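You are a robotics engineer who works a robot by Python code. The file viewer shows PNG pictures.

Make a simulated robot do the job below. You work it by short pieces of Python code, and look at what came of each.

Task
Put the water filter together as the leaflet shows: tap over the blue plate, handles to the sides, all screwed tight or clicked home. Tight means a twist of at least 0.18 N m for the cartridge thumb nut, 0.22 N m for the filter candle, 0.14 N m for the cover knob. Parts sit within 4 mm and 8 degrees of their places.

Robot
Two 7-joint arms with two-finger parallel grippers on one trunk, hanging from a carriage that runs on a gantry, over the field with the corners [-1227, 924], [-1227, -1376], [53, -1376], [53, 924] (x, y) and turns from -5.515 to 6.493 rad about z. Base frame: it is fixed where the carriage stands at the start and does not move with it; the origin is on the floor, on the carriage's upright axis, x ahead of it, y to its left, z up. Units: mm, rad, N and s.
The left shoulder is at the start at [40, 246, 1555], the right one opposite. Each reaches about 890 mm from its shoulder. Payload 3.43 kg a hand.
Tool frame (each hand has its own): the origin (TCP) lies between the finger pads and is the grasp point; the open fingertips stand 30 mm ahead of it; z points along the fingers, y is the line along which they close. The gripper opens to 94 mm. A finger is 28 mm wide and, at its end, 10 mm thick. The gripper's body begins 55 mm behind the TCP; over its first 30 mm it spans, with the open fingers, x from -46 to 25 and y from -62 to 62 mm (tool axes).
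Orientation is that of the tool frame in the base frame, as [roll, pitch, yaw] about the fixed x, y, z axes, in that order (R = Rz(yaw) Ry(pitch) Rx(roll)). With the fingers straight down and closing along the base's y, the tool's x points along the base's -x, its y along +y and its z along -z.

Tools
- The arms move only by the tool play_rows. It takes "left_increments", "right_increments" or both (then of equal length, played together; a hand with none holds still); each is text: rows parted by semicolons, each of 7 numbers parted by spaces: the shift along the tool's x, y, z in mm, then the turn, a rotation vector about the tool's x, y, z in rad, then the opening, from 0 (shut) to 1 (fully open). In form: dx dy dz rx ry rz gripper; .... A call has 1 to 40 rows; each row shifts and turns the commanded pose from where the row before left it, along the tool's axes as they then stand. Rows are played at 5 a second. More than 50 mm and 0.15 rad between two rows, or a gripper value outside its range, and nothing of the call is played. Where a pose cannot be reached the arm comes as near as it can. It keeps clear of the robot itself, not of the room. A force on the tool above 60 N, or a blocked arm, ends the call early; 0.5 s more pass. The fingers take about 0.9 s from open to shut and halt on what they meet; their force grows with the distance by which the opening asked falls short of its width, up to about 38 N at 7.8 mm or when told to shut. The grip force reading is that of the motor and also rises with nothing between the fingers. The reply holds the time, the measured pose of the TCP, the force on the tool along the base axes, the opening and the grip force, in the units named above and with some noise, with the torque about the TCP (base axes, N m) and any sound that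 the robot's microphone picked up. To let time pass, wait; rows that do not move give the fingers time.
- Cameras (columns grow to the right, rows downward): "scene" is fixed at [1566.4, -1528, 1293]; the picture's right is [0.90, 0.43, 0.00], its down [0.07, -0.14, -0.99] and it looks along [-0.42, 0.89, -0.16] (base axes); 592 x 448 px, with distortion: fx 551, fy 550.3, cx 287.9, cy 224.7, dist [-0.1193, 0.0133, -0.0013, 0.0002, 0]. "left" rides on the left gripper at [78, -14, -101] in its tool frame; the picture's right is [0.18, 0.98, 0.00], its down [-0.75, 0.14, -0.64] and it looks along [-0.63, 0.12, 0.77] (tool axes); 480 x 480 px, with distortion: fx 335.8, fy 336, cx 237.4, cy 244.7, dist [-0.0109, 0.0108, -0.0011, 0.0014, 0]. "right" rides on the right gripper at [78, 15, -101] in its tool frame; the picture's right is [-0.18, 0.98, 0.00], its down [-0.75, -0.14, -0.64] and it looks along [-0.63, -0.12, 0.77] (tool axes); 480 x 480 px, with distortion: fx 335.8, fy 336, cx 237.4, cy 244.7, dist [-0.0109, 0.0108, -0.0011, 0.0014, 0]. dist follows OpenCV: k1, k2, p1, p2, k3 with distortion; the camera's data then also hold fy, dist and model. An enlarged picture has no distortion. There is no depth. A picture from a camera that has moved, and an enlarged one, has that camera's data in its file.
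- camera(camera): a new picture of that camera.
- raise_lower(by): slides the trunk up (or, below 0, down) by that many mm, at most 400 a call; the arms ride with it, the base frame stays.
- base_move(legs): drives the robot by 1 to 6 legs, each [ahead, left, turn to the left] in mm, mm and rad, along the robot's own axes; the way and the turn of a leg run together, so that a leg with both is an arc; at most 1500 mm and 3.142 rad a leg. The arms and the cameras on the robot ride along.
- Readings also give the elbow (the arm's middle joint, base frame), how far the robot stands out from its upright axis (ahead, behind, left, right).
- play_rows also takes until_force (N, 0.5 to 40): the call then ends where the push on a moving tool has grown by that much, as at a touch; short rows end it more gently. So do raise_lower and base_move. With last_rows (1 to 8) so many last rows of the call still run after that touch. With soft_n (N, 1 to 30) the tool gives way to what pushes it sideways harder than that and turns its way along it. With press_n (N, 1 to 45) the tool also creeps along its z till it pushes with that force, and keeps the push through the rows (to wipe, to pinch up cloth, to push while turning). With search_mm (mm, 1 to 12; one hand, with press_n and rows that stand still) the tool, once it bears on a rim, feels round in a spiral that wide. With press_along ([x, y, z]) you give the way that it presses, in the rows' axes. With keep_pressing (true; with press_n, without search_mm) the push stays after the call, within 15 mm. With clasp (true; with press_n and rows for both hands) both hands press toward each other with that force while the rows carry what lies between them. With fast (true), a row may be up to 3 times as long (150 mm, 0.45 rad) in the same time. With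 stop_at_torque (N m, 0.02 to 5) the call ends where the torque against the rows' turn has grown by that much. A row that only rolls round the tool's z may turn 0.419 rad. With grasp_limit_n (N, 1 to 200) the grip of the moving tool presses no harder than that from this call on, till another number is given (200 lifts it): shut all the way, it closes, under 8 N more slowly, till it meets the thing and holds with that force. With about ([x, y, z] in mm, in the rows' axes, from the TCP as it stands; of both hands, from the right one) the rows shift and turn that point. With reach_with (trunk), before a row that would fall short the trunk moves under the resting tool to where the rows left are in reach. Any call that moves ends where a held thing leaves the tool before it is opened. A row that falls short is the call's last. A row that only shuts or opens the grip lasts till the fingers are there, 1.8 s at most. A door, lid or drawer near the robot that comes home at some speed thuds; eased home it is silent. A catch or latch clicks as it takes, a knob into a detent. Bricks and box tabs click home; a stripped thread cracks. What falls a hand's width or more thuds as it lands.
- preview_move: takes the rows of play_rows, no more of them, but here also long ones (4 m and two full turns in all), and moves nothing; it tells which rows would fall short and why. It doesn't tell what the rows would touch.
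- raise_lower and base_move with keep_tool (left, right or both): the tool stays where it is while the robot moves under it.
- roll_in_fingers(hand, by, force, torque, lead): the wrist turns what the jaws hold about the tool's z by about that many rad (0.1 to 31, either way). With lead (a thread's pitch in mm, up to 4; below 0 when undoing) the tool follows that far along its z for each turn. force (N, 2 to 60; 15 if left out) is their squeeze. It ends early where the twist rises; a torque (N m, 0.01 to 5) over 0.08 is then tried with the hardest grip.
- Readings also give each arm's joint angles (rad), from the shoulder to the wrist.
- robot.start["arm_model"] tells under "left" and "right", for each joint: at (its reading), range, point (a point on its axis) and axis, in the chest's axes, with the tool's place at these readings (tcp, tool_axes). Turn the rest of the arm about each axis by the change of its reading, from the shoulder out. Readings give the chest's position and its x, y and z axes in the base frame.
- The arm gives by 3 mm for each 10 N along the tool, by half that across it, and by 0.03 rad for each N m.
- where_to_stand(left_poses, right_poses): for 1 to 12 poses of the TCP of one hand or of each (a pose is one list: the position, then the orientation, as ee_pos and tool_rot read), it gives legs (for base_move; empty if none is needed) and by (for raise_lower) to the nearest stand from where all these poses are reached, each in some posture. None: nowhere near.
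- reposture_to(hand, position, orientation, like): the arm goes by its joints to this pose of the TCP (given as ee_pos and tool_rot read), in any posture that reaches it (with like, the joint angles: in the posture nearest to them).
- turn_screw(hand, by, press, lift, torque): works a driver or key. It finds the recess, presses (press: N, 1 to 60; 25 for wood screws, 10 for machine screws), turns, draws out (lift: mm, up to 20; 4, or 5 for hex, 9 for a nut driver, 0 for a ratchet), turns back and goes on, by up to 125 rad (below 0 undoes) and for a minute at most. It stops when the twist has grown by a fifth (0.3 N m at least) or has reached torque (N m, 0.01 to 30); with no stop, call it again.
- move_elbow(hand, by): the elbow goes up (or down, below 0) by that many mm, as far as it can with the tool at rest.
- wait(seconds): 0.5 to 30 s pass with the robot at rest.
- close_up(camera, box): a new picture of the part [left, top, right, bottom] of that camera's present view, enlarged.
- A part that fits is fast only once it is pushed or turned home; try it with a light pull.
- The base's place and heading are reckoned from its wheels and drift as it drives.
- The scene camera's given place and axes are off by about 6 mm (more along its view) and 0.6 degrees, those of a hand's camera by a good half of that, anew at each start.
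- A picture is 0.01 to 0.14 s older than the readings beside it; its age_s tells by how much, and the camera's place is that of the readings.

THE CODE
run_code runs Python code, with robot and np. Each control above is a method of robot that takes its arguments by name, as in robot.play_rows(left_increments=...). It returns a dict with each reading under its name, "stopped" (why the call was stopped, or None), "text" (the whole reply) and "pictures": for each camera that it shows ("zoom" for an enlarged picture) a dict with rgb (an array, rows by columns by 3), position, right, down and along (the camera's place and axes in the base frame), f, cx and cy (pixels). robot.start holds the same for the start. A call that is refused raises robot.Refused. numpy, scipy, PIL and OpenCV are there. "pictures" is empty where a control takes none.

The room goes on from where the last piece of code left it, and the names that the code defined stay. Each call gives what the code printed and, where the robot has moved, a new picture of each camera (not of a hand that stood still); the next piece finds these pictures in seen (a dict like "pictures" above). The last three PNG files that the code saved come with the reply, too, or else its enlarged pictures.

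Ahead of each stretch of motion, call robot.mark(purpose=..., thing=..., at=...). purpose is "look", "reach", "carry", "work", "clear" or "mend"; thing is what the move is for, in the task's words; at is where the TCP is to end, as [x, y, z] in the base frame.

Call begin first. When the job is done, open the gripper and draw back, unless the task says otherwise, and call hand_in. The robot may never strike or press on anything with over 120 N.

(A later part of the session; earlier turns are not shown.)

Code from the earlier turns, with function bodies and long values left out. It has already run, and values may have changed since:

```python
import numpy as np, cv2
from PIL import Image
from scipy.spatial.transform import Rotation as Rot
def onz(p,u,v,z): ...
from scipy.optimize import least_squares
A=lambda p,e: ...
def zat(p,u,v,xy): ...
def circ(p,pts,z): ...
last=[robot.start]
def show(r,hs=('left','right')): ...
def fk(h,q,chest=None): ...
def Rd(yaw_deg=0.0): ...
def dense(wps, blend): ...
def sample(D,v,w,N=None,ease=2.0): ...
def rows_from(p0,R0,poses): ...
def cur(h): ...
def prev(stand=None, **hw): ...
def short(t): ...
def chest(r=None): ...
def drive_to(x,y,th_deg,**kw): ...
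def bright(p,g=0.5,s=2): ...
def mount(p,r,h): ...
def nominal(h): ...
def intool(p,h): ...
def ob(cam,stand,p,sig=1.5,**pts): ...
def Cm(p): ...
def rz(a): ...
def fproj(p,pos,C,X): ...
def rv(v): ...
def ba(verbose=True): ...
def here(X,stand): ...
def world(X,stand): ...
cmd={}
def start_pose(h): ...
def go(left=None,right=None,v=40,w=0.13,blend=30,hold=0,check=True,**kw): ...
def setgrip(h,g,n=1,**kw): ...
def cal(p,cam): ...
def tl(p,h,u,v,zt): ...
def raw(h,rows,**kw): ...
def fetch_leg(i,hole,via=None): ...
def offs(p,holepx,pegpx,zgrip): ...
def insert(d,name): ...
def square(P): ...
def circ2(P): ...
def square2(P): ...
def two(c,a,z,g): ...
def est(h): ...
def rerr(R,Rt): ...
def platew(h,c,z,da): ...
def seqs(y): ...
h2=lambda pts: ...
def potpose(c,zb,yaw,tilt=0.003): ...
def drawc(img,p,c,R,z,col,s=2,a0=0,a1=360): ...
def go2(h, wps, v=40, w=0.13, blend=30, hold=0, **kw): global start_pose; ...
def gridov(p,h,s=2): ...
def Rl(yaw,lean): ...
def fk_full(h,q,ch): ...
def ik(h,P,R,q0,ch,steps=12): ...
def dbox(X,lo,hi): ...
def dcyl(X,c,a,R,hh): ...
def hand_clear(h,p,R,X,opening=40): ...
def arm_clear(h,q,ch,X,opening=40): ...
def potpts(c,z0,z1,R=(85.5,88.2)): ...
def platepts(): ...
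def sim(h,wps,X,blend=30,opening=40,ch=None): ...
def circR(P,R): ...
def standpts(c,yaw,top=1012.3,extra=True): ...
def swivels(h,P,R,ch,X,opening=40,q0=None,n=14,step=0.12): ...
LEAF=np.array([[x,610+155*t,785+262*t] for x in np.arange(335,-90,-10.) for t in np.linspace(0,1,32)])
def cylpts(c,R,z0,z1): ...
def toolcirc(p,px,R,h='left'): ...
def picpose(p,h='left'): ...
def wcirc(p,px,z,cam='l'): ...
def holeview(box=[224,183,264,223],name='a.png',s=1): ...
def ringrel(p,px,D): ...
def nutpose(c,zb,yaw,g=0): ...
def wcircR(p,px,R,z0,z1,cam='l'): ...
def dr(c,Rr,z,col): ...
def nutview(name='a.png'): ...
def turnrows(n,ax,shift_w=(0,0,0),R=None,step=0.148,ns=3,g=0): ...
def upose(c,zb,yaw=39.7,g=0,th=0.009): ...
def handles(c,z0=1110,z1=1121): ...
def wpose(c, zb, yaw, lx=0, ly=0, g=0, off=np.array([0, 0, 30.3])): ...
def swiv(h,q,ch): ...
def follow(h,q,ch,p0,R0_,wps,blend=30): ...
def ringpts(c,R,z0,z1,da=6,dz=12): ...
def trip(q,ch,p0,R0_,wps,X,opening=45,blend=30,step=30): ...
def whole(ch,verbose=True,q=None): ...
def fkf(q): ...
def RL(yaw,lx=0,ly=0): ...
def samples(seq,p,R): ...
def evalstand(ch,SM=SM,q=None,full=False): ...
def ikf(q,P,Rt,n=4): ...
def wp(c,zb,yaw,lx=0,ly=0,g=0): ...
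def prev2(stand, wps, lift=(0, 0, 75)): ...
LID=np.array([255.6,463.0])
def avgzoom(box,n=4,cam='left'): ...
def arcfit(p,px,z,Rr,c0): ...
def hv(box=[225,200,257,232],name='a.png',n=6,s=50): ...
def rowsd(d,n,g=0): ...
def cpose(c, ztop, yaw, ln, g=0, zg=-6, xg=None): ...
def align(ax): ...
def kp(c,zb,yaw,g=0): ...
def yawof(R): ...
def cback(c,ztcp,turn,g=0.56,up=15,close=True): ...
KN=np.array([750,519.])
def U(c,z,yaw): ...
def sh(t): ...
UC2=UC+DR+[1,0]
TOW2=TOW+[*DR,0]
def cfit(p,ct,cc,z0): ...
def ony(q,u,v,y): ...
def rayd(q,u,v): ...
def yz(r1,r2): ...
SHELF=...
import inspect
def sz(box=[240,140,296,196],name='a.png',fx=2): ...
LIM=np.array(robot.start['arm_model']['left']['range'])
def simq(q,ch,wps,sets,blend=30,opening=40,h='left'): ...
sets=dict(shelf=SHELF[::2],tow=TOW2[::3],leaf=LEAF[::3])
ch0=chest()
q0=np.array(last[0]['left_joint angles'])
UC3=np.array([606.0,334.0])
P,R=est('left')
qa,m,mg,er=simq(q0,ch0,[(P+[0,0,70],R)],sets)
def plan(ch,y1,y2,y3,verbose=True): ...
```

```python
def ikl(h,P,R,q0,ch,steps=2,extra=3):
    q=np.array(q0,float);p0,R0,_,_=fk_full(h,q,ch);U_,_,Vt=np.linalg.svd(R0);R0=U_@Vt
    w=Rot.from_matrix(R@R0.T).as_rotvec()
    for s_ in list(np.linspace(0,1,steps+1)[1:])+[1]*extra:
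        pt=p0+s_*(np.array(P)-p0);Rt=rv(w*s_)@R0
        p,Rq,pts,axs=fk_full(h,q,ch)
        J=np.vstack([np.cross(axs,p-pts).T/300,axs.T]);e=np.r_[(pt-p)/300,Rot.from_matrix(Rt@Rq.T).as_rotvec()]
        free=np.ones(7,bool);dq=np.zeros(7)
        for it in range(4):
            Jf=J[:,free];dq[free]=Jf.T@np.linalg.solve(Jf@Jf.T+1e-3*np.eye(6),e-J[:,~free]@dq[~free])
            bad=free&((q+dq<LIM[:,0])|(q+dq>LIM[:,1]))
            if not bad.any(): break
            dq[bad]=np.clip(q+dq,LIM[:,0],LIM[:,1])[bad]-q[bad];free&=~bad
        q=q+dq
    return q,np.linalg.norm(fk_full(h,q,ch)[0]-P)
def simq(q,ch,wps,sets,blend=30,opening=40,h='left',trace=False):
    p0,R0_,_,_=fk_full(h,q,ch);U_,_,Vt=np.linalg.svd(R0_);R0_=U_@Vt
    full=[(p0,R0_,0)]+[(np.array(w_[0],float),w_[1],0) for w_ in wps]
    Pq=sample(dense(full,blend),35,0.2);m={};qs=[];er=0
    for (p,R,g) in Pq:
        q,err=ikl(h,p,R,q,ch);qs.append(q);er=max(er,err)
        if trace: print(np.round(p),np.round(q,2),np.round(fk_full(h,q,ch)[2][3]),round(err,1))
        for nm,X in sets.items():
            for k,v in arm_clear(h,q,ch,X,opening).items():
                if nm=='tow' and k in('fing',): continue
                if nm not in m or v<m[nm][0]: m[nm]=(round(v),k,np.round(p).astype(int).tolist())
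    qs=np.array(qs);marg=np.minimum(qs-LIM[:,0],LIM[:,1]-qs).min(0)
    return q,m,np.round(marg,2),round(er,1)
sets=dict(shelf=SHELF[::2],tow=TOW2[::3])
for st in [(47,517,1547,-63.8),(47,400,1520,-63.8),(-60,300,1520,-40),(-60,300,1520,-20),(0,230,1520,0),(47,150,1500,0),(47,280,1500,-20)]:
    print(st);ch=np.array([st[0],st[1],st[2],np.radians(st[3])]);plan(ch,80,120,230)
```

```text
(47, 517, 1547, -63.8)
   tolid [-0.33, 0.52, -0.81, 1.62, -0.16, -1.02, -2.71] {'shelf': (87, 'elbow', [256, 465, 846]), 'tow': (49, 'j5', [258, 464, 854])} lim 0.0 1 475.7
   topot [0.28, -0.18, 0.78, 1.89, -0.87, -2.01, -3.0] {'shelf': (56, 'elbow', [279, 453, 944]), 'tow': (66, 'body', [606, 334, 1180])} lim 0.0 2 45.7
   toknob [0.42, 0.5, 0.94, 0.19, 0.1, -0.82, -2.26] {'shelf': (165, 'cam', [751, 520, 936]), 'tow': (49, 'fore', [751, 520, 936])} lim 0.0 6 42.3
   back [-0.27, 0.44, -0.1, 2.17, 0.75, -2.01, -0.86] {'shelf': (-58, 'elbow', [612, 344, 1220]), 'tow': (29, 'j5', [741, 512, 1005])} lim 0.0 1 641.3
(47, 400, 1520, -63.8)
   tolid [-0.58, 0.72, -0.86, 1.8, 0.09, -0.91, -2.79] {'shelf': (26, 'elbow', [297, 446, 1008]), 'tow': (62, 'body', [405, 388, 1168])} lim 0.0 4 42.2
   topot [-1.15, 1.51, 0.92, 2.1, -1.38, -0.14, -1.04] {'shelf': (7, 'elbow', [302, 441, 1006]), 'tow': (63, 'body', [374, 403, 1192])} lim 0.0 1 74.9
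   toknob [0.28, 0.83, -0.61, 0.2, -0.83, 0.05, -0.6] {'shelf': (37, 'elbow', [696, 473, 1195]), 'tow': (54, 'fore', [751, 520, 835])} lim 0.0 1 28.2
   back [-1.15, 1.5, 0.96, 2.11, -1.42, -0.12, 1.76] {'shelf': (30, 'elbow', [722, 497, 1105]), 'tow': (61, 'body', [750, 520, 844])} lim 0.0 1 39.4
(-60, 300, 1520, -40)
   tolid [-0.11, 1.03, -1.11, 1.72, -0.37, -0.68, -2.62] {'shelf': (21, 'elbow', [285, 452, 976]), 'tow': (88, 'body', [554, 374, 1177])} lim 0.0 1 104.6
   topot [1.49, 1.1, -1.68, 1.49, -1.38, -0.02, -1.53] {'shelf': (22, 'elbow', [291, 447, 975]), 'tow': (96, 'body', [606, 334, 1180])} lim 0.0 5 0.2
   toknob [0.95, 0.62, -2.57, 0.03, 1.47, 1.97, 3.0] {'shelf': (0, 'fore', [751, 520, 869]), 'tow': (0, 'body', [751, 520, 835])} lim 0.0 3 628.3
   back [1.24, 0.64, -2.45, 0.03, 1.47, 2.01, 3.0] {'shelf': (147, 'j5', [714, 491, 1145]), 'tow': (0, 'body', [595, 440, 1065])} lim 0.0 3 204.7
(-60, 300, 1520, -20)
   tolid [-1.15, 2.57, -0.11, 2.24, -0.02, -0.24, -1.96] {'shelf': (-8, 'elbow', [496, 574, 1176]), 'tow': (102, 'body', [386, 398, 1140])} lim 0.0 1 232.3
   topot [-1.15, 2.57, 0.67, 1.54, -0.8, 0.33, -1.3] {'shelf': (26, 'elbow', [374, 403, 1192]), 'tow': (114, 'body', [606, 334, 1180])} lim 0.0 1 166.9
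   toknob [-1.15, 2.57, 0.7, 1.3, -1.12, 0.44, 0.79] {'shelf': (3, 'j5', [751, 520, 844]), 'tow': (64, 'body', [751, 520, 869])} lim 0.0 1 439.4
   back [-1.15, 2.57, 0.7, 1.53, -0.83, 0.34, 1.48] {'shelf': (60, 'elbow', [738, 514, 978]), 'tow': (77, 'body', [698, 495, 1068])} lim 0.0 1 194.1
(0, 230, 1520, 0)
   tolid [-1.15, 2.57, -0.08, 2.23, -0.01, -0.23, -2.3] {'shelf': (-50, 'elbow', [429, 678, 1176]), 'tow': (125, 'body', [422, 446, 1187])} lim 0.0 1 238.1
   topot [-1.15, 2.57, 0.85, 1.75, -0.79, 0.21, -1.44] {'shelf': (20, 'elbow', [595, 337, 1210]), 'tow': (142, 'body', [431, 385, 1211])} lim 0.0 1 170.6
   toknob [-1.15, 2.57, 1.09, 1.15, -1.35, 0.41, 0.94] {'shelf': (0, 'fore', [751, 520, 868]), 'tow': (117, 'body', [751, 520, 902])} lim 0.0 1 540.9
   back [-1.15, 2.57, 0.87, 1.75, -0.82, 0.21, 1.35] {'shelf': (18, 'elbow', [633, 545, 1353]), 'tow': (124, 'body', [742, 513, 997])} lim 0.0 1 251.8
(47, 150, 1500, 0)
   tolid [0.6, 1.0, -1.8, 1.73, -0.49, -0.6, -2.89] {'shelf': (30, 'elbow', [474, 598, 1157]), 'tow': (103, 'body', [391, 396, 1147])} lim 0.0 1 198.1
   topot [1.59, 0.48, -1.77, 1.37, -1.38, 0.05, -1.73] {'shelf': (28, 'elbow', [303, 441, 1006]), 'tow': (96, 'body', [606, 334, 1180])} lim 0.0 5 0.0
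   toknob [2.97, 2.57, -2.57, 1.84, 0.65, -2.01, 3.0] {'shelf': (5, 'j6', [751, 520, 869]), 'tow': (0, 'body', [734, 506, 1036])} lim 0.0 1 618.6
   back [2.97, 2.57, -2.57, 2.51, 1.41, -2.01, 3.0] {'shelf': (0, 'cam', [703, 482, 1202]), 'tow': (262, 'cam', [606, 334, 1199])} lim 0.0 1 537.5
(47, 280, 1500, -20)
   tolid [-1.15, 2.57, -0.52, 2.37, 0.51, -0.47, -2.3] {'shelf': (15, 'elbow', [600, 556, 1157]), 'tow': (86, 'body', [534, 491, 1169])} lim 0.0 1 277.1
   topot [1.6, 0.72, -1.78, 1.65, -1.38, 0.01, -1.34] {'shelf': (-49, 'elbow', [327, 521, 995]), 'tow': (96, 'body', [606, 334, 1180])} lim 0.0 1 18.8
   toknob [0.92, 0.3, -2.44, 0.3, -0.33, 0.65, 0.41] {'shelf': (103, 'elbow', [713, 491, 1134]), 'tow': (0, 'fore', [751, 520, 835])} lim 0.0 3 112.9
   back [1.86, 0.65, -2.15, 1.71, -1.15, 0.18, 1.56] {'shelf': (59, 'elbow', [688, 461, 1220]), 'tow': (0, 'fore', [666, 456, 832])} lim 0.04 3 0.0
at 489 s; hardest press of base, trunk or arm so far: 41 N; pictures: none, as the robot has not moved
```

```python
def swivel_map(P,R,ch,h='left',seeds=None):
    # all postures for a pose, by continuation along the null space
    out=[]
    if seeds is None: seeds=[np.array([-0.1,0.1,0.5,1.9,0,-1.6,0]),np.array([0.3,1.2,-0.8,1.8,-1.0,-0.3,0])]
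    q=None
    for s in seeds:
        q,err=ik(h,P,R,s,ch,steps=12)
        if err<0.5 and q[3]>0: break
    else: return []
    n0=None
    for i in range(260):
        p,Rq,pts,axs=fk_full(h,q,ch);J=np.vstack([np.cross(axs,p-pts).T/300,axs.T]);n=np.linalg.svd(J)[2][-1]
        if n0 is not None and n@n0<0: n=-n
        n0=n;q=q+0.07*n
        for _ in range(2):
            p,Rq,pts,axs=fk_full(h,q,ch);J=np.vstack([np.cross(axs,p-pts).T/300,axs.T]);e=np.r_[(P-p)/300,Rot.from_matrix(R@Rq.T).as_rotvec()]
            q=q+J.T@np.linalg.solve(J@J.T+1e-6*np.eye(6),e)
        qq=(q+np.pi)%(2*np.pi)-np.pi
        # alternative shoulder / wrist branches
        for a in (0,1):
            for b in (0,1):
                x=qq.copy()
                if a: x[0]+=np.pi;x[1]=np.pi-x[1];x[2]+=np.pi
                if b: continue
                x=(x+np.pi)%(2*np.pi)-np.pi
                if np.all(x[:6]>LIM[:6,0])&np.all(x[:6]<LIM[:6,1]) and (a==0 or np.linalg.norm(fk_full(h,x,ch)[0]-P)<25): out.append(x)
    return out
def report(P,yaw,ch,step=6):
    o=swivel_map(np.array(P,float),Rd(yaw),ch)
    print('pose',P,len(o))
    o=sorted(o,key=lambda x:x[1])
    for x in o[::max(1,len(o)//step)]+o[-1:]:
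        s=arm_clear('left',x,ch,SHELF[::2]);t=arm_clear('left',x,ch,TOW2[::3])
        print('    ',np.round(x[:6],2).tolist(),np.round(fk_full('left',x,ch)[2][3]).tolist(),'shelf',min(s.values()),'tow',min(t[k] for k in('fore','elbow','j5','j6')))
for st in [(47,517,1547,-63.8),(47,330,1560,-45)]:
    print(st);ch=np.array([st[0],st[1],st[2],np.radians(st[3])])
    for Pk,yw in [((606,334,1215),100),((400,390,1200),100),((290,450,1000),100),((256,465,846),100),((751,520,880),200)]: report(Pk,yw,ch)
```

```text
(47, 517, 1547, -63.8)
pose (606, 334, 1215) 0
pose (400, 390, 1200) 0
pose (290, 450, 1000) 172
     [-0.65, -0.39, -0.16, 2.1, 1.31, -1.15] [93.0, 678.0, 1280.0] shelf 90.7 tow 178.5
     [-0.67, 0.23, -0.48, 2.14, 0.8, -1.4] [261.0, 783.0, 1268.0] shelf 57.0 tow 185.3
     [-0.72, 0.29, -0.33, 2.17, 0.08, -1.41] [278.0, 801.0, 1280.0] shelf 45.3 tow 177.9
     [-0.66, 0.3, -0.2, 2.15, -0.65, -1.4] [292.0, 790.0, 1272.0] shelf 53.3 tow 183.2
     [-0.49, 0.39, -0.25, 2.1, -1.28, -1.35] [341.0, 755.0, 1255.0] shelf 74.7 tow 142.4
     [1.0, 0.72, -2.16, 2.14, -0.87, -0.85] [566.0, 483.0, 1386.0] shelf 236.8 tow 149.9
     [0.44, 0.86, -1.47, 2.12, -1.11, -0.99] [546.0, 598.0, 1328.0] shelf 133.0 tow 143.6
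     [2.9, 2.5, 2.54, 2.09, -1.36, -1.21] [437.0, 713.0, 1268.0] shelf 78.7 tow 129.1
pose (256, 465, 846) 153
     [-0.64, -0.4, 0.07, 1.61, 0.43, -0.87] [99.0, 677.0, 1276.0] shelf 93.6 tow 230.8
     [-0.63, 0.02, -0.28, 1.62, 0.27, -0.99] [207.0, 747.0, 1255.0] shelf 76.3 tow 211.9
     [-0.51, 0.33, -0.56, 1.63, 0.04, -1.03] [310.0, 753.0, 1249.0] shelf 80.4 tow 215.8
     [0.74, 0.48, -2.26, 1.61, -0.43, -0.75] [493.0, 474.0, 1303.0] shelf 258.7 tow 111.3
     [-0.21, 0.59, -0.97, 1.62, -0.24, -1.0] [416.0, 704.0, 1254.0] shelf 95.2 tow 200.5
     [0.36, 0.66, -1.72, 1.61, -0.43, -0.87] [492.0, 582.0, 1277.0] shelf 169.3 tow 144.3
     [2.93, 2.55, 2.17, 1.62, -0.24, -1.0] [416.0, 704.0, 1254.0] shelf 95.1 tow 200.5
     [2.9, 2.57, 2.2, 1.62, -0.23, -1.0] [409.0, 709.0, 1253.0] shelf 93.3 tow 203.6
pose (751, 520, 880) 205
     [0.34, 0.27, 1.07, 0.74, 0.4, -1.1] [442.0, 532.0, 1251.0] shelf 203.6 tow 36.1
     [0.64, 0.37, 1.62, 0.5, 0.85, -0.63] [502.0, 496.0, 1301.0] shelf 202.9 tow 33.0
     [0.81, 0.52, 2.36, 0.5, 0.86, -0.06] [537.0, 503.0, 1335.0] shelf 212.3 tow 74.9
     [0.21, 0.72, 0.02, 0.49, -0.87, -0.57] [525.0, 613.0, 1306.0] shelf 127.8 tow 83.6
     [0.39, 0.87, -0.85, 0.51, -0.85, -0.05] [552.0, 598.0, 1336.0] shelf 130.7 tow 97.7
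     [0.84, 0.94, -2.25, 0.77, -0.26, 0.37] [585.0, 568.0, 1386.0] shelf 152.3 tow 64.8
     [0.69, 0.96, -1.82, 0.71, -0.5, 0.3] [578.0, 586.0, 1373.0] shelf 135.5 tow 64.1
     [0.69, 0.96, -1.82, 0.71, -0.5, 0.3] [578.0, 586.0, 1373.0] shelf 135.5 tow 64.1
(47, 330, 1560, -45)
pose (606, 334, 1215) 0
pose (400, 390, 1200) 0
pose (290, 450, 1000) 179
     [-0.98, -0.39, 0.19, 2.2, 0.15, -1.17] [-11.0, 560.0, 1358.0] shelf 163.2 tow 192.9
     [-1.03, 0.07, 0.04, 2.2, -0.19, -1.17] [74.0, 686.0, 1358.0] shelf 40.0 tow 180.9
     [-0.92, 0.62, -0.2, 2.2, -0.42, -1.11] [242.0, 756.0, 1367.0] shelf -26.3 tow 182.3
     [-0.61, 1.0, -0.64, 2.19, -0.44, -1.05] [380.0, 736.0, 1383.0] shelf -14.7 tow 180.8
     [0.57, 1.12, -1.99, 2.2, -0.35, -0.98] [515.0, 625.0, 1408.0] shelf 95.9 tow 156.3
     [0.03, 1.16, -1.38, 2.2, -0.4, -1.0] [469.0, 679.0, 1398.0] shelf 41.2 tow 167.1
     [2.57, 2.12, 2.45, 2.19, -0.44, -1.04] [388.0, 732.0, 1385.0] shelf -10.9 tow 180.4
     [2.5, 2.16, 2.54, 2.19, -0.45, -1.05] [370.0, 739.0, 1382.0] shelf -16.9 tow 181.3
pose (256, 465, 846) 170
     [-0.76, -0.39, 0.35, 1.64, 0.03, -0.8] [27.0, 531.0, 1309.0] shelf 202.8 tow 227.2
     [-0.82, 0.11, -0.11, 1.64, 0.0, -0.81] [115.0, 660.0, 1307.0] shelf 87.0 tow 215.3
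     [0.69, 0.57, -2.53, 1.64, -0.04, -0.77] [486.0, 475.0, 1316.0] shelf 255.0 tow 120.6
     [0.5, 0.73, -2.22, 1.64, -0.04, -0.78] [475.0, 542.0, 1314.0] shelf 191.1 tow 150.1
     [0.27, 0.82, -1.89, 1.64, -0.04, -0.79] [450.0, 596.0, 1313.0] shelf 141.3 tow 180.2
     [2.97, 2.32, 1.84, 1.64, -0.04, -0.8] [386.0, 663.0, 1311.0] shelf 82.8 tow 212.0
     [2.53, 2.54, 2.49, 1.64, -0.03, -0.81] [270.0, 704.0, 1308.0] shelf 52.5 tow 214.7
     [2.53, 2.54, 2.49, 1.64, -0.03, -0.81] [270.0, 704.0, 1308.0] shelf 52.4 tow 214.7
pose (751, 520, 880) 260
     [0.49, 0.5, 0.77, 0.22, 0.04, -0.9] [488.0, 495.0, 1318.0] shelf 209.0 tow 43.5
     [0.5, 0.5, 0.79, 0.2, 0.07, -0.89] [490.0, 494.0, 1320.0] shelf 207.9 tow 42.7
     [0.48, 0.51, 0.72, 0.22, -0.03, -0.91] [487.0, 498.0, 1318.0] shelf 212.3 tow 47.8
     [0.52, 0.52, 0.78, 0.15, 0.06, -0.87] [496.0, 495.0, 1326.0] shelf 208.0 tow 44.6
     [0.49, 0.53, 0.69, 0.18, -0.07, -0.88] [492.0, 500.0, 1323.0] shelf 213.9 tow 51.7
     [0.52, 0.54, 0.73, 0.13, -0.0, -0.86] [498.0, 498.0, 1329.0] shelf 210.8 tow 48.9
     [0.51, 0.54, 0.7, 0.14, -0.04, -0.87] [497.0, 499.0, 1328.0] shelf 212.7 tow 50.8
     [0.51, 0.54, 0.7, 0.14, -0.04, -0.87] [497.0, 499.0, 1328.0] shelf 212.7 tow 50.8
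at 489 s; hardest press of base, trunk or arm so far: 41 N; pictures: none, as the robot has not moved
```

```python
def swivel_map(P,R,ch,h='left',seeds=None):
    out=[]
    if seeds is None: seeds=[np.array([-0.8,2.1,0.35,1.9,-0.9,0.2,0]),np.array([0.3,1.2,-0.8,1.8,-1.0,-0.3,0]),np.array([-0.1,0.1,0.5,1.9,0,-1.6,0]),np.array([1.2,1.2,-1.8,1.8,-1.0,0,0])]
    for s in seeds:
        q0_,err=ik(h,P,R,s,ch,steps=12)
        if not(err<0.5 and q0_[3]>0): continue
        for sg in (1,-1):
            q=q0_.copy();n0=None;bad=0
            for i in range(70):
                p,Rq,pts,axs=fk_full(h,q,ch);J=np.vstack([np.cross(axs,p-pts).T/300,axs.T]);n=np.linalg.svd(J)[2][-1]
                if n0 is None: n=n*np.sign(n[0]+1e-9)*sg
                elif n@n0<0: n=-n
                n0=n;q=q+0.1*n
                for _ in range(2):
                    p,Rq,pts,axs=fk_full(h,q,ch);J=np.vstack([np.cross(axs,p-pts).T/300,axs.T]);e=np.r_[(P-p)/300,Rot.from_matrix(R@Rq.T).as_rotvec()]
                    q=q+J.T@np.linalg.solve(J@J.T+1e-6*np.eye(6),e)
                x=(q+np.pi)%(2*np.pi)-np.pi
                if np.all(x[:6]>LIM[:6,0])&np.all(x[:6]<LIM[:6,1]): out.append(x)
    return out
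def report(P,yaw,ch,cell=70):
    o=swivel_map(np.array(P,float),Rd(yaw),ch)
    print('pose',P,len(o));seen_=[]
    for x in sorted(o,key=lambda x:x[2]):
        el=fk_full('left',x,ch)[2][3]
        if x[0]>2 and x[1]>1.8: continue
        if any(np.linalg.norm(el-e)<cell for e in seen_): continue
        seen_.append(el)
        s=arm_clear('left',x,ch,SHELF[::2]);t=arm_clear('left',x,ch,TOW2[::3])
        print('    ',np.round(x,2).tolist(),np.round(el).astype(int).tolist(),'shelf',round(min(s.values())),'tow',round(min(t[k] for k in('fore','elbow','j5','j6'))))
for st in [(47,517,1547,-63.8),(47,400,1600,-63.8)]:
    print(st);ch=np.array([st[0],st[1],st[2],np.radians(st[3])])
    for Pk,yw in [((606,334,1215),100),((400,390,1200),100),((340,420,1100),100)]: report(Pk,yw,ch)
```

```text
(47, 517, 1547, -63.8)
pose (606, 334, 1215) 100
     [2.15, 1.13, -2.54, 1.92, -1.08, 0.08, -1.16] [619, 588, 1613] shelf 63 tow 222
     [1.63, 1.26, -1.85, 1.89, -1.35, -0.05, -1.24] [625, 611, 1546] shelf 101 tow 222
     [-0.76, 2.55, -0.08, 1.98, -0.37, 0.26, -0.88] [553, 482, 1727] shelf 141 tow 223
     [-0.78, 2.3, 0.15, 1.96, -0.7, 0.2, -1.01] [591, 536, 1688] shelf 84 tow 222
     [1.49, -0.4, 1.67, 1.87, 1.46, -0.11, -0.18] [335, 255, 1516] shelf 362 tow 223
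     [1.73, -0.34, 1.97, 1.91, 1.2, 0.03, -0.25] [351, 258, 1586] shelf 352 tow 223
     [1.95, -0.22, 2.25, 1.94, 0.9, 0.14, -0.35] [380, 280, 1652] shelf 342 tow 223
     [2.12, -0.05, 2.49, 1.97, 0.58, 0.23, -0.48] [421, 320, 1704] shelf 300 tow 223
pose (400, 390, 1200) 32
     [2.05, 0.87, -2.54, 2.49, -0.96, -0.25, -0.46] [603, 503, 1632] shelf 128 tow 224
     [1.79, 1.03, -2.2, 2.49, -1.2, -0.27, -0.48] [621, 536, 1572] shelf 129 tow 224
     [-0.91, 2.56, 0.3, 2.5, -0.61, -0.22, -0.42] [555, 449, 1700] shelf 171 tow 224
pose (340, 420, 1100) 63
     [1.64, 0.62, -2.55, 2.39, -0.78, -0.58, -0.37] [577, 414, 1540] shelf 248 tow 181
     [1.41, 0.82, -2.25, 2.38, -1.04, -0.62, -0.43] [600, 473, 1488] shelf 232 tow 182
     [1.08, 0.94, -1.84, 2.36, -1.28, -0.67, -0.49] [600, 528, 1433] shelf 195 tow 183
     [-0.07, 0.79, -1.07, 2.35, 1.45, -1.86, 2.63] [482, 689, 1288] shelf 77 tow 183
     [-0.34, 0.64, -0.72, 2.37, 1.08, -1.8, 2.7] [421, 738, 1272] shelf 63 tow 182
     [-0.53, 0.44, -0.44, 2.39, 0.66, -1.76, 2.81] [344, 769, 1264] shelf 63 tow 180
     [-0.64, 0.19, -0.2, 2.4, 0.19, -1.74, 2.95] [262, 772, 1260] shelf 66 tow 179
     [-0.66, -0.07, 0.01, 2.4, -0.28, -1.74, 3.09] [185, 744, 1261] shelf 72 tow 179
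     [-0.62, -0.29, 0.18, 2.39, -0.68, -1.76, -3.08] [131, 698, 1264] shelf 90 tow 178
(47, 400, 1600, -63.8)
pose (606, 334, 1215) 153
     [2.13, 1.58, -2.54, 2.04, -1.21, -0.18, -1.42] [601, 598, 1587] shelf 74 tow 222
     [-0.82, 2.53, -0.42, 2.11, -0.06, 0.05, -1.01] [565, 369, 1763] shelf 257 tow 222
     [-0.71, 2.31, -0.31, 2.11, -0.34, 0.04, -1.12] [589, 437, 1749] shelf 188 tow 222
     [-0.61, 2.08, -0.22, 2.09, -0.62, -0.0, -1.22] [605, 500, 1714] shelf 121 tow 222
     [-0.51, 1.85, -0.13, 2.07, -0.89, -0.07, -1.32] [610, 554, 1664] shelf 71 tow 222
pose (400, 390, 1200) 0
pose (340, 420, 1100) 216
     [1.22, 1.06, -2.54, 2.37, -0.49, -0.92, -1.02] [614, 453, 1514] shelf 230 tow 185
     [0.84, 1.22, -2.07, 2.37, -0.64, -0.94, -1.14] [605, 524, 1494] shelf 193 tow 185
     [0.16, 1.27, -1.31, 2.36, -0.78, -0.97, -1.25] [580, 586, 1473] shelf 148 tow 180
     [-0.41, 1.16, -0.66, 2.36, -0.92, -1.01, -1.37] [540, 641, 1449] shelf 88 tow 176
     [-0.66, 0.97, -0.31, 2.35, -1.06, -1.05, -1.49] [488, 682, 1425] shelf 42 tow 172
     [-0.77, 0.74, -0.09, 2.35, -1.2, -1.11, -1.63] [422, 711, 1399] shelf 9 tow 168
     [-0.82, -0.24, -0.05, 2.34, 1.3, -1.37, 1.42] [116, 632, 1352] shelf 93 tow 183
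     [-0.81, 0.5, 0.08, 2.34, -1.35, -1.16, -1.77] [349, 720, 1375] shelf 4 tow 165
at 489 s; hardest press of base, trunk or arm so far: 41 N; pictures: none, as the robot has not moved
```

```python
def ride(q,ch_a,ch_b,keep,n=12):
    p,R,_,_=fk_full('left',q,ch_a);m=1e9
    for s in np.linspace(0,1,n+1)[1:]:
        c=ch_a+s*(ch_b-ch_a)
        if keep: q,err=ikl('left',p,R,q,c)
        m=min(m,min(arm_clear('left',q,c,SHELF[::2]).values()))
    return q,m
for st in [(-160,277,1547,-63.8),(-100,240,1547,-63.8),(-100,200,1547,-45)]:
  ch=np.array([st[0],st[1],st[2],np.radians(st[3])])
  for keep in (False,True):
    q,m=ride(qa,ch0,ch,keep);p,R,_,_=fk_full('left',q,ch);y0=yawof(R)
    print(st,keep,np.round(q,2).tolist(),np.round(p),round(m))
    y1=80
    w=[U((p[:2]+np.array([330,430]))/2,1190,y0+(y1-y0)*0.4),U((270,455),1000,y0+(y1-y0)*0.9),U((256,465),846,y1)]
    q,m,mg,er=simq(q,ch,w,sets);print('   tolid',np.round(q,2).tolist(),m,mg.min(),mg.argmin()+1,er)
    w=[U((262,462),900,y1),U((380,400),1210,y1),U(UC3,1215,y1),U(UC3,1180,y1)]
    q,m,mg,er=simq(q,ch,w,sets);print('   topot',np.round(q,2).tolist(),m,mg.min(),mg.argmin()+1,er)
ch=np.array([-160,277,1547,np.radians(-63.8)])
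for Pk,yw in [((606,334,1215),100),((380,400,1210),100),((270,455,1000),100),((256,465,846),100)]: report(Pk,yw,ch)
```

```text
(-160, 277, 1547, -63.8) False [-0.82, 2.51, -0.1, 1.85, -0.34, 0.32, -2.87] [ 439.   94. 1203.] 159
   tolid [-0.52, 1.11, -0.92, 1.51, -0.08, -0.34, -2.45] {'shelf': (179, 'elbow', [257, 464, 855]), 'tow': (122, 'body', [332, 351, 1102])} 0.07 2 0.0
   topot [-0.78, 2.23, -0.7, 1.49, 0.03, 0.53, -1.7] {'shelf': (179, 'elbow', [257, 465, 854]), 'tow': (96, 'body', [606, 334, 1180])} 0.13 2 0.0
(-160, 277, 1547, -63.8) True [-0.99, 2.32, -0.81, 1.31, 0.42, 0.63, -3.0] [ 646.  334. 1202.] 146
   tolid [-0.65, 1.04, -0.7, 1.51, -0.15, -0.35, -2.55] {'shelf': (160, 'elbow', [257, 464, 854]), 'tow': (69, 'body', [433, 400, 1142])} 0.02 7 0.0
   topot [-0.9, 2.31, -0.76, 1.49, 0.24, 0.52, -1.56] {'shelf': (159, 'elbow', [257, 465, 854]), 'tow': (96, 'body', [606, 334, 1180])} 0.06 2 0.0
(-100, 240, 1547, -63.8) False [-0.82, 2.51, -0.1, 1.85, -0.34, 0.32, -2.87] [ 499.   57. 1203.] 162
   tolid [-0.54, 1.07, -1.08, 1.54, 0.11, -0.39, -2.47] {'shelf': (207, 'elbow', [257, 464, 854]), 'tow': (106, 'body', [354, 332, 1110])} 0.06 2 0.0
   topot [-0.75, 2.32, -0.89, 1.73, 0.21, 0.37, -1.68] {'shelf': (207, 'elbow', [257, 465, 854]), 'tow': (96, 'body', [606, 334, 1180])} 0.08 4 0.0
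(-100, 240, 1547, -63.8) True [-1.0, 2.43, -1.0, 1.57, 0.61, 0.42, -3.0] [ 646.  334. 1202.] 147
   tolid [-0.75, 0.99, -0.75, 1.54, 0.02, -0.38, -2.62] {'shelf': (177, 'elbow', [257, 464, 854]), 'tow': (69, 'body', [433, 400, 1142])} 0.02 7 0.0
   topot [-0.97, 2.44, -0.96, 1.72, 0.51, 0.32, -1.51] {'shelf': (177, 'elbow', [257, 465, 854]), 'tow': (96, 'body', [606, 334, 1180])} 0.0 2 0.0
(-100, 200, 1547, -45) False [-0.82, 2.51, -0.1, 1.85, -0.34, 0.32, -2.87] [ 526.  219. 1203.] 151
   tolid [-0.61, 0.98, -0.57, 1.53, -0.29, -0.43, -2.91] {'shelf': (105, 'elbow', [262, 461, 913]), 'tow': (96, 'body', [394, 353, 1149])} 0.07 2 0.0
   topot [-0.9, 2.41, -0.34, 1.59, -0.14, 0.46, -1.81] {'shelf': (104, 'elbow', [267, 459, 912]), 'tow': (96, 'body', [606, 334, 1180])} 0.09 2 0.0
(-100, 200, 1547, -45) True [-1.11, 2.57, -0.6, 1.33, 0.44, 0.64, -3.0] [ 658.  338. 1197.] 146
   tolid [-0.68, 0.91, -0.43, 1.53, -0.34, -0.45, -3.0] {'shelf': (93, 'elbow', [262, 461, 915]), 'tow': (67, 'body', [440, 401, 1144])} 0.0 1 0.3
   topot [-0.92, 2.45, -0.38, 1.59, -0.07, 0.46, -1.77] {'shelf': (92, 'elbow', [267, 459, 912]), 'tow': (96, 'body', [606, 334, 1180])} 0.0 1 0.0
pose (606, 334, 1215) 167
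     [2.26, 1.71, -2.34, 1.3, -1.47, -0.06, -2.24] [380, 504, 1515] shelf 191 tow 223
     [-1.14, 2.53, -1.04, 1.47, 0.82, 0.42, -0.86] [382, 227, 1641] shelf 357 tow 223
     [-0.86, 2.4, -0.88, 1.53, 0.36, 0.54, -1.14] [384, 288, 1683] shelf 332 tow 222
     [0.36, 1.73, -0.8, 1.39, -1.16, 0.22, -2.08] [386, 490, 1584] shelf 160 tow 223
     [-0.59, 2.22, -0.73, 1.54, -0.15, 0.56, -1.46] [386, 362, 1691] shelf 258 tow 222
     [-0.33, 2.03, -0.62, 1.5, -0.61, 0.49, -1.74] [388, 427, 1665] shelf 195 tow 222
pose (380, 400, 1210) 102
     [1.67, 2.27, -1.87, 2.25, -1.44, -0.19, -1.87] [244, 646, 1519] shelf 114 tow 242
     [1.29, 2.21, -1.73, 2.28, -1.17, -0.11, -1.83] [263, 632, 1592] shelf 51 tow 242
     [0.9, 2.19, -1.57, 2.29, -0.91, -0.06, -1.78] [282, 601, 1654] shelf 30 tow 243
     [0.51, 2.22, -1.41, 2.3, -0.64, -0.02, -1.72] [301, 553, 1705] shelf 68 tow 244
     [0.12, 2.28, -1.26, 2.31, -0.35, 0.01, -1.65] [321, 485, 1744] shelf 140 tow 245
     [-0.23, 2.36, -1.17, 2.31, -0.06, 0.03, -1.58] [337, 408, 1760] shelf 218 tow 246
     [-0.5, 2.46, -1.14, 2.31, 0.21, 0.02, -1.51] [348, 338, 1754] shelf 285 tow 247
     [-0.79, 2.56, -1.13, 2.31, 0.5, 0.0, -1.44] [354, 263, 1726] shelf 314 tow 249
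pose (270, 455, 1000) 96
     [0.99, 1.66, -2.54, 2.05, -0.02, -0.43, -1.91] [372, 521, 1532] shelf 168 tow 196
     [-0.14, -0.34, 1.21, 1.94, 1.41, -1.58, 0.21] [-14, 343, 1220] shelf 277 tow 190
     [0.15, -0.37, 1.98, 1.97, -1.23, -1.56, 2.14] [8, 276, 1223] shelf 259 tow 217
pose (256, 465, 846) 371
     [0.57, 1.03, -2.5, 1.5, 0.28, -0.38, -1.52] [366, 399, 1373] shelf 265 tow 175
     [0.15, 1.16, -1.86, 1.51, 0.12, -0.34, -1.78] [353, 468, 1385] shelf 250 tow 185
     [-0.43, 1.13, -1.05, 1.51, -0.05, -0.34, -2.05] [318, 531, 1387] shelf 189 tow 198
     [-0.76, 0.96, -0.49, 1.5, -0.22, -0.36, -2.32] [266, 579, 1379] shelf 142 tow 213
     [-0.88, 0.73, -0.11, 1.49, -0.37, -0.42, -2.6] [200, 607, 1360] shelf 116 tow 219
     [-0.88, 0.48, 0.17, 1.48, -0.51, -0.52, -2.88] [130, 610, 1334] shelf 120 tow 215
     [-0.82, 0.24, 0.44, 1.47, -0.6, -0.64, 3.1] [64, 588, 1304] shelf 152 tow 211
     [-0.71, 0.02, 0.7, 1.46, -0.65, -0.78, 2.78] [12, 543, 1275] shelf 205 tow 213
     [-0.56, -0.16, 0.96, 1.47, -0.62, -0.91, 2.45] [-21, 485, 1251] shelf 220 tow 223
     [-0.38, -0.3, 1.22, 1.48, -0.5, -1.02, 2.07] [-35, 419, 1234] shelf 249 tow 230
     [-0.15, -0.38, 1.49, 1.5, -0.26, -1.1, 1.59] [-28, 347, 1224] shelf 266 tow 214
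     [0.1, -0.38, 1.76, 1.51, 0.08, -1.12, 1.05] [4, 282, 1222] shelf 257 tow 213
     [0.33, -0.28, 2.01, 1.49, 0.38, -1.07, 0.52] [59, 235, 1227] shelf 264 tow 219
     [0.51, -0.13, 2.26, 1.47, 0.57, -0.97, 0.08] [126, 209, 1241] shelf 273 tow 196
     [0.64, 0.06, 2.49, 1.46, 0.64, -0.85, -0.27] [193, 204, 1261] shelf 262 tow 170
at 489 s; hardest press of base, trunk or arm so far: 41 N; pictures: none, as the robot has not moved
```

```python
robot.mark(purpose='clear',thing='filter candle',at=[646,334,1203])
r=raw('left','0 0 -4.5 0 0 -0.01 0;0 0 0 0 0 0 0.56;0 0 -2 0 0 0 0.56;0 0 -12 0 0 0 0.56;0 0 -24 0 0 0 0.56;0 0 -24 0 0 0 0.56;0 0 -10 0 0 0 0.56')
P,R=est('left');print(P,yawof(R))
sz();
z=avgzoom([60,0,420,300],3);Image.fromarray(np.array(bright(z,0.7,1.5))).save('b.png')
```

```text
t 491.3 stopped: None
left pos [643.1, 336.1, 1202.5] rot [-3.137, 0.0, 2.953] F [-0.9, -0.3, 0.4] T [0.02, -0.02, 0.01] open 52.6 grip 0.0
   q [-0.813, 2.431, -0.037, 1.861, -0.449, 0.293, -2.934] elbow [575.1, 499.9, 1700.2]
  | left joints allow a turn about the tool's z of: [0.175, -6.109]
  | hardest press of base, trunk or arm so far: 41 N
[ 642.91  335.81 1202.06] -10.801029106754552
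at 491 s; hardest press of base, trunk or arm so far: 41 N; pictures: scene, left, a.png, b.png
```

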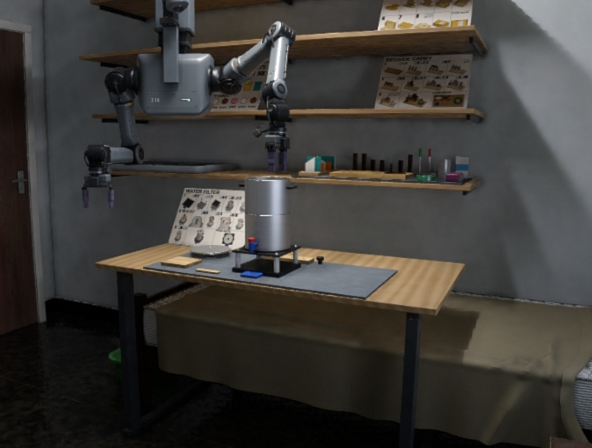

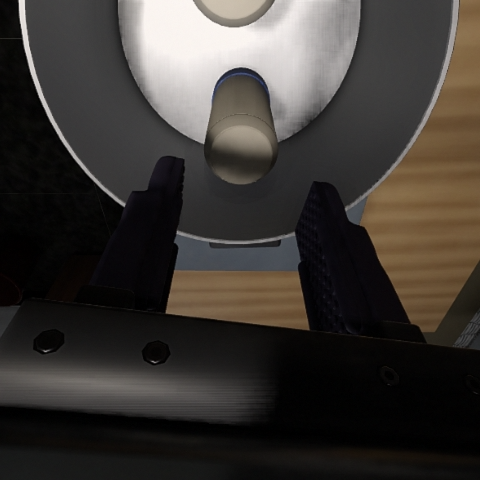

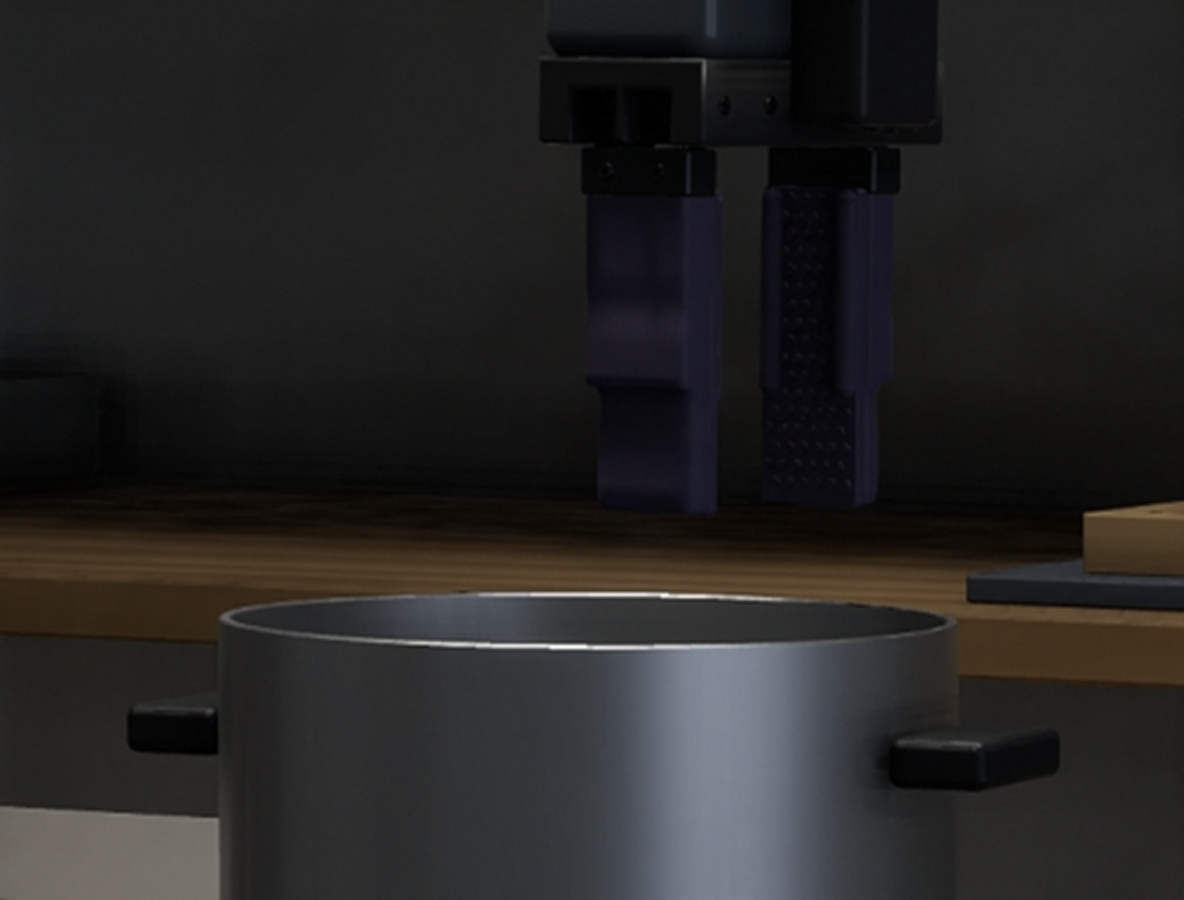

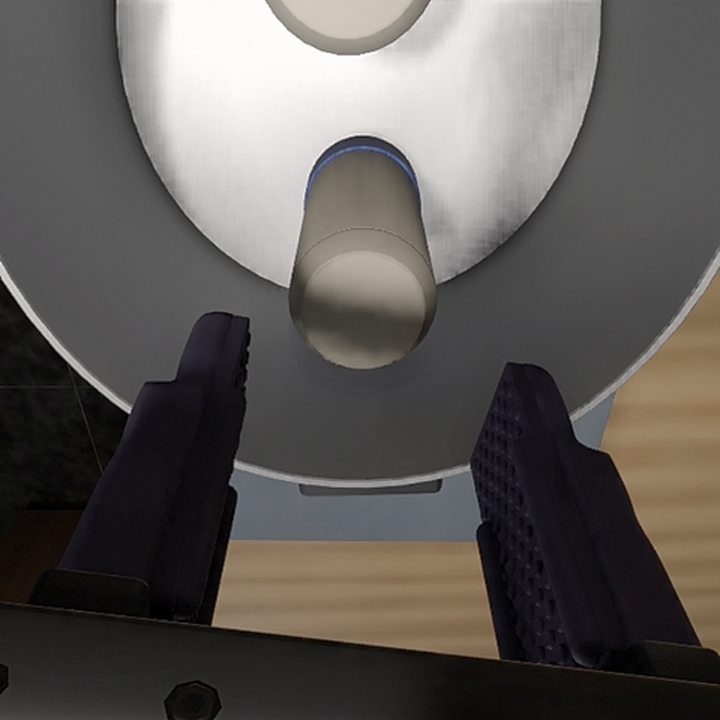

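```python
pl_=seen['left']
px=[(19,2),(22,60),(38,122),(68,177),(100,210),(200,242),(245,245),(290,239),(365,203),(415,140),(447,70),(459,5)]
print(wcirc(pl_,px,1143.5))
P,R=est('left')
robot.mark(purpose='reach',thing='cover lid',at=[256,465,846])
r=drive_to(-110,245,-63.8)
cmd.pop('left',None);cmd.pop('right',None)
P,R=est('left');print(P,yawof(R))
```

```text
(array([607.08, 329.24]), np.float64(90.20371930749768), np.float64(5.8421711540514565))
t 493.5 stopped: None
left pos [490.0, 75.6, 1202.6] rot [-3.135, -0.003, 2.968] F [-0.9, -0.3, 0.8] T [0.0, -0.01, 0.0] open 52.6 grip 0.1
   q [-0.815, 2.433, -0.037, 1.859, -0.449, 0.293, -2.932] elbow [420.5, 241.2, 1699.6]
right pos [-206.0, -149.1, 1044.7] rot [3.14, -0.001, 2.041] F [-0.8, -0.1, -0.1] T [0.01, 0.01, -0.01] open 91.9 grip 0.0
   q [-0.347, -0.106, 0.176, 2.059, -0.283, -1.703, 0.079] elbow [-320.7, 191.8, 1219.2]
  | hardest press of base, trunk or arm so far: 41 N
[-108.8, 249.2, -1.107] [-108.7, 247.8, 1547.3]
[ 490.59   75.16 1202.04] -9.981332454632561
at 494 s; hardest press of base, trunk or arm so far: 41 N; pictures: scene, right, left
```

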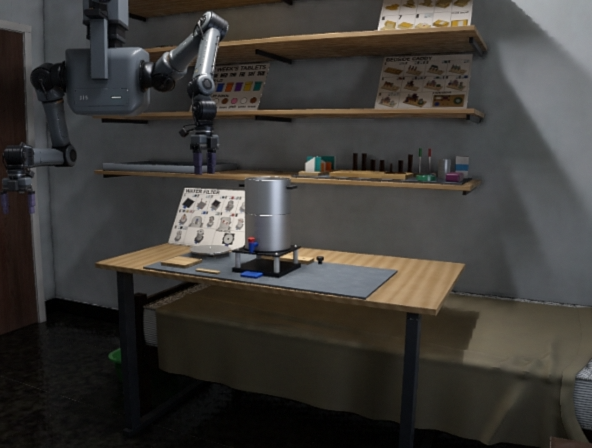

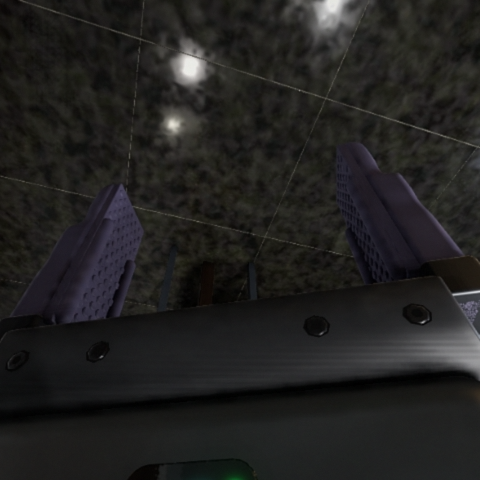

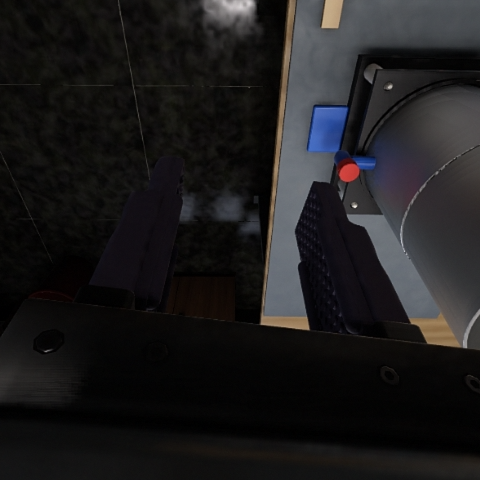

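```python
za=avgzoom([300,40,480,220],4);Image.fromarray(np.array(bright(za,0.6,2))).save('a.png')
zb=avgzoom([330,200,480,350],4);Image.fromarray(np.array(bright(zb,0.6,2))).save('b.png')
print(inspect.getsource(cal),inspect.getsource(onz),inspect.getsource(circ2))
print(pl_.keys(), za.keys())
```

```text
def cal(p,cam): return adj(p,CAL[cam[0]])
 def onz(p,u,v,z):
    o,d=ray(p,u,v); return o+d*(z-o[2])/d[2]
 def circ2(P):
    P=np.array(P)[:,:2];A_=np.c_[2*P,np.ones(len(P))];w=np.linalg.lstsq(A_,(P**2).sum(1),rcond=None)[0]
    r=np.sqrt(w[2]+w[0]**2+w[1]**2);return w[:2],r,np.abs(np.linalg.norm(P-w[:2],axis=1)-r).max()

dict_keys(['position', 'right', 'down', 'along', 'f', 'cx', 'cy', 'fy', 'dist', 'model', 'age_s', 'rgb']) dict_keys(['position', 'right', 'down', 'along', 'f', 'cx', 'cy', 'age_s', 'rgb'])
at 494 s; hardest press of base, trunk or arm so far: 41 N; pictures: a.png, b.png
```

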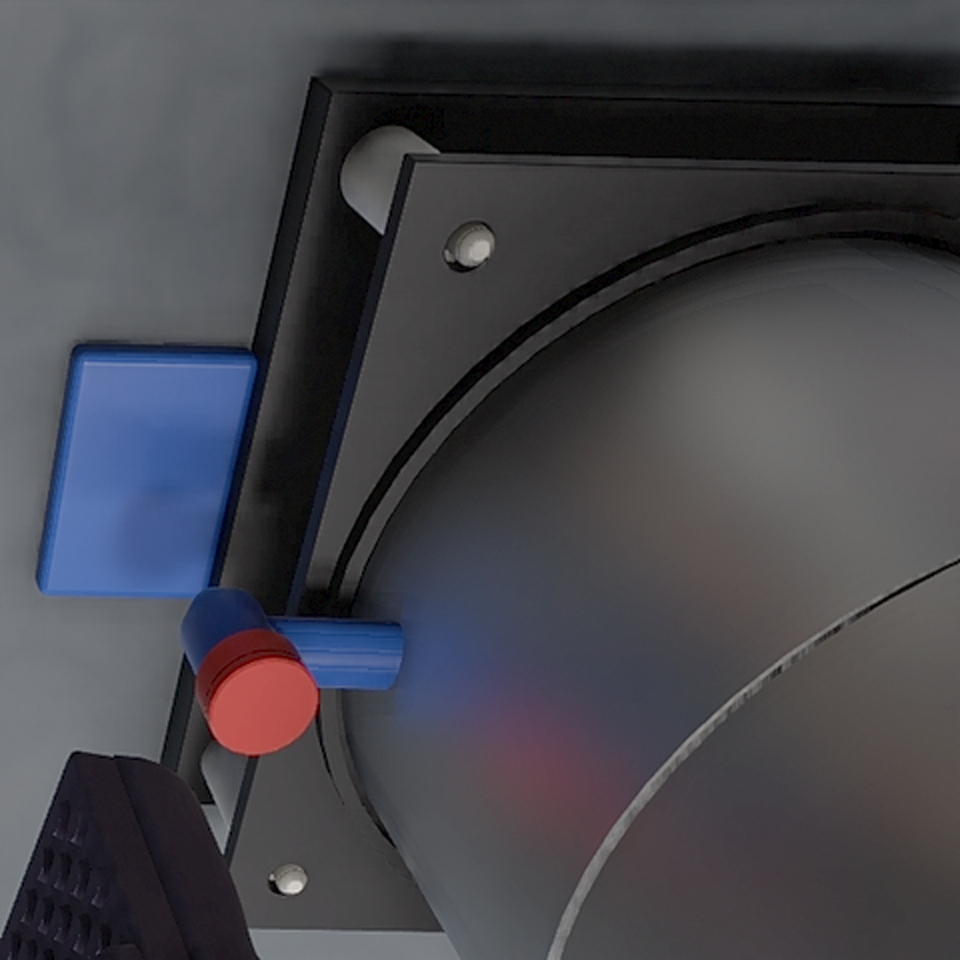

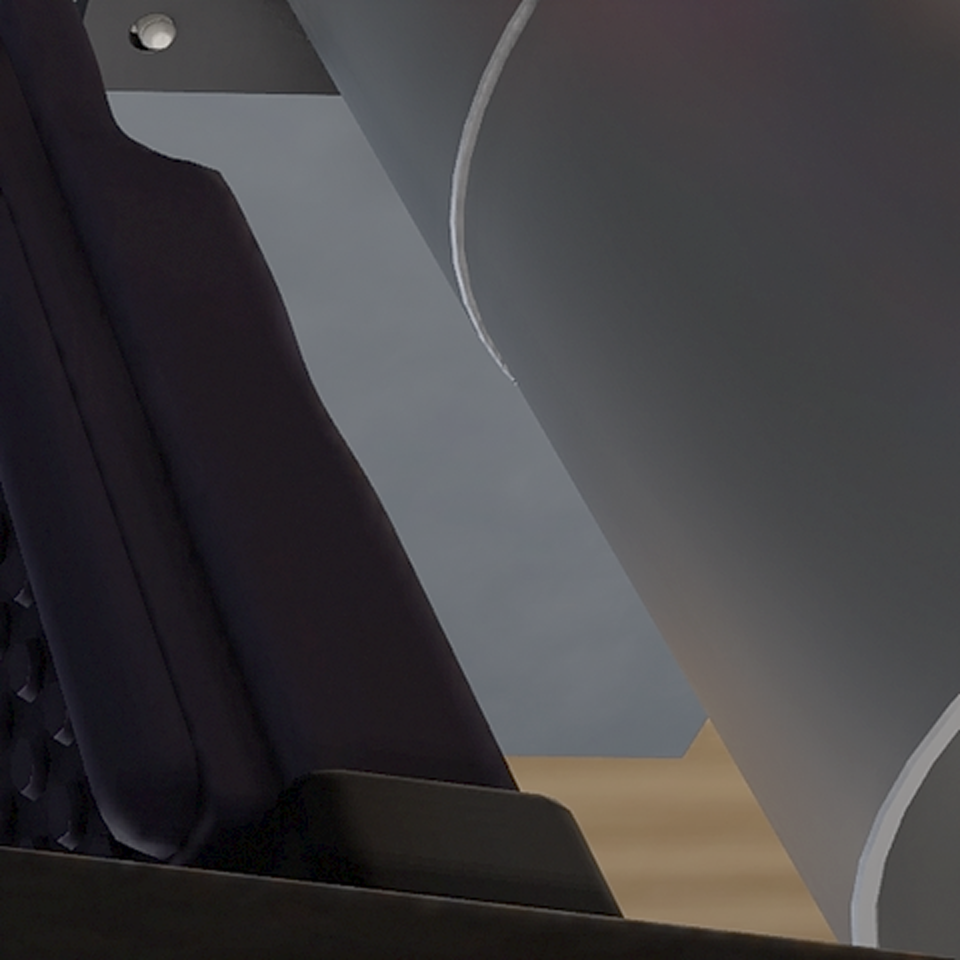

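```python
sa_=[(547,958),(566,905),(600,843),(640,790),(700,725),(770,668),(860,608),(950,563)]
sb_=[(522,0),(480,80),(455,160),(449,230),(458,295),(485,345)]
rb_=[(958,697),(910,760),(875,820),(855,880),(851,930)]
qa_,qb_=cal(za,'l'),cal(zb,'l')
def res(v,zs=None):
    c=v[:2];z=v[2] if zs is None else zs
    X=[onz(qa_,u/2,w/2,z)[:2] for u,w in sa_]+[onz(qb_,u/2,w/2,z)[:2] for u,w in sb_]+[onz(qb_,u/2,w/2,1143.5)[:2] for u,w in rb_]
    return np.linalg.norm(np.array(X)-c,axis=1)-90
s=least_squares(res,[606,334,1019]);print(s.x,np.round(s.fun,1))
for z in (1012,1015,1018,1021):
    X=[onz(qa_,u/2,w/2,z)[:2] for u,w in sa_]+[onz(qb_,u/2,w/2,z)[:2] for u,w in sb_];print(z,circ2(X))
print(picpose(za)[0],picpose(zb)[0],est('left')[0])
print([onz(qa_,u/2,w/2,z) for (u,w) in [(477,245),(292,879)] for z in (882,)])
```

```text
[ 609.87  335.37 1009.31] [-0.   0.2  0.4  0.2  0.4 -0.1 -0.3 -0.9  0.   0.   0.1  0.   0.3 -0.4
  0.7  0.3 -0.  -0.5 -1. ]
1012 (array([607.88, 330.67]), np.float64(87.1561987424594), np.float64(0.38703687696971656))
1015 (array([605.83, 327.97]), np.float64(86.24426637321132), np.float64(0.3829872343607974))
1018 (array([603.78, 325.26]), np.float64(85.33233400396485), np.float64(0.37893759175085506))
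1021 (array([601.72, 322.55]), np.float64(84.42040163472026), np.float64(0.37488794913751633))
[ 491.17   74.71 1201.47] [ 491.17   74.71 1201.47] [ 490.59   75.16 1202.04]
[array([518.99, 245.61, 882.  ]), array([682.26, 243.53, 882.  ])]
at 494 s; hardest press of base, trunk or arm so far: 41 N; pictures: none, as the robot has not moved
```

```python
UC3=np.array([608.5,335.0])
P,R=est('left');cmd['left']=(P,R)
def Ug(c,z,yaw,g): return (np.array([c[0],c[1],z],float),Rd(yaw),g)
w=[Ug((370,260),1130,40,0.45),Ug((275,440),985,95,0.32),Ug((258,465),905,110,0.3)]
q=np.array(last[0]['left_joint angles'])
qq,m,mg,er=simq(q,chest(),w,dict(shelf=SHELF,tow=TOW2[::2],leaf=LEAF[::2]),blend=80);print(np.round(qq,2),m,mg,er)
print(sim('left',w,TOW2,blend=80))
print(prev(None,left=w))
```

```text
[-0.77  1.22 -0.85  1.77  0.08 -0.45 -1.95] {'shelf': (186, 'elbow', [258, 465, 905]), 'tow': (105, 'body', [345, 307, 1092]), 'leaf': (150, 'fing', [258, 465, 905])} [0.35 0.15 1.72 0.21 0.98 1.48 0.1 ] 0.0
{'fore': (190.0, [309.0, 375.0, 1037.0]), 'elbow': (293.2, [258.0, 465.0, 905.0]), 'j5': (173.1, [309.0, 375.0, 1037.0]), 'j6': (166.1, [300.0, 393.0, 1023.0]), 'body': (104.5, [346.0, 305.0, 1094.0]), 'cam': (176.5, [283.0, 424.0, 989.0]), 'fing': (108.8, [356.0, 287.0, 1107.0])}
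every row is in reach
at 494 s; hardest press of base, trunk or arm so far: 41 N; pictures: scene
```

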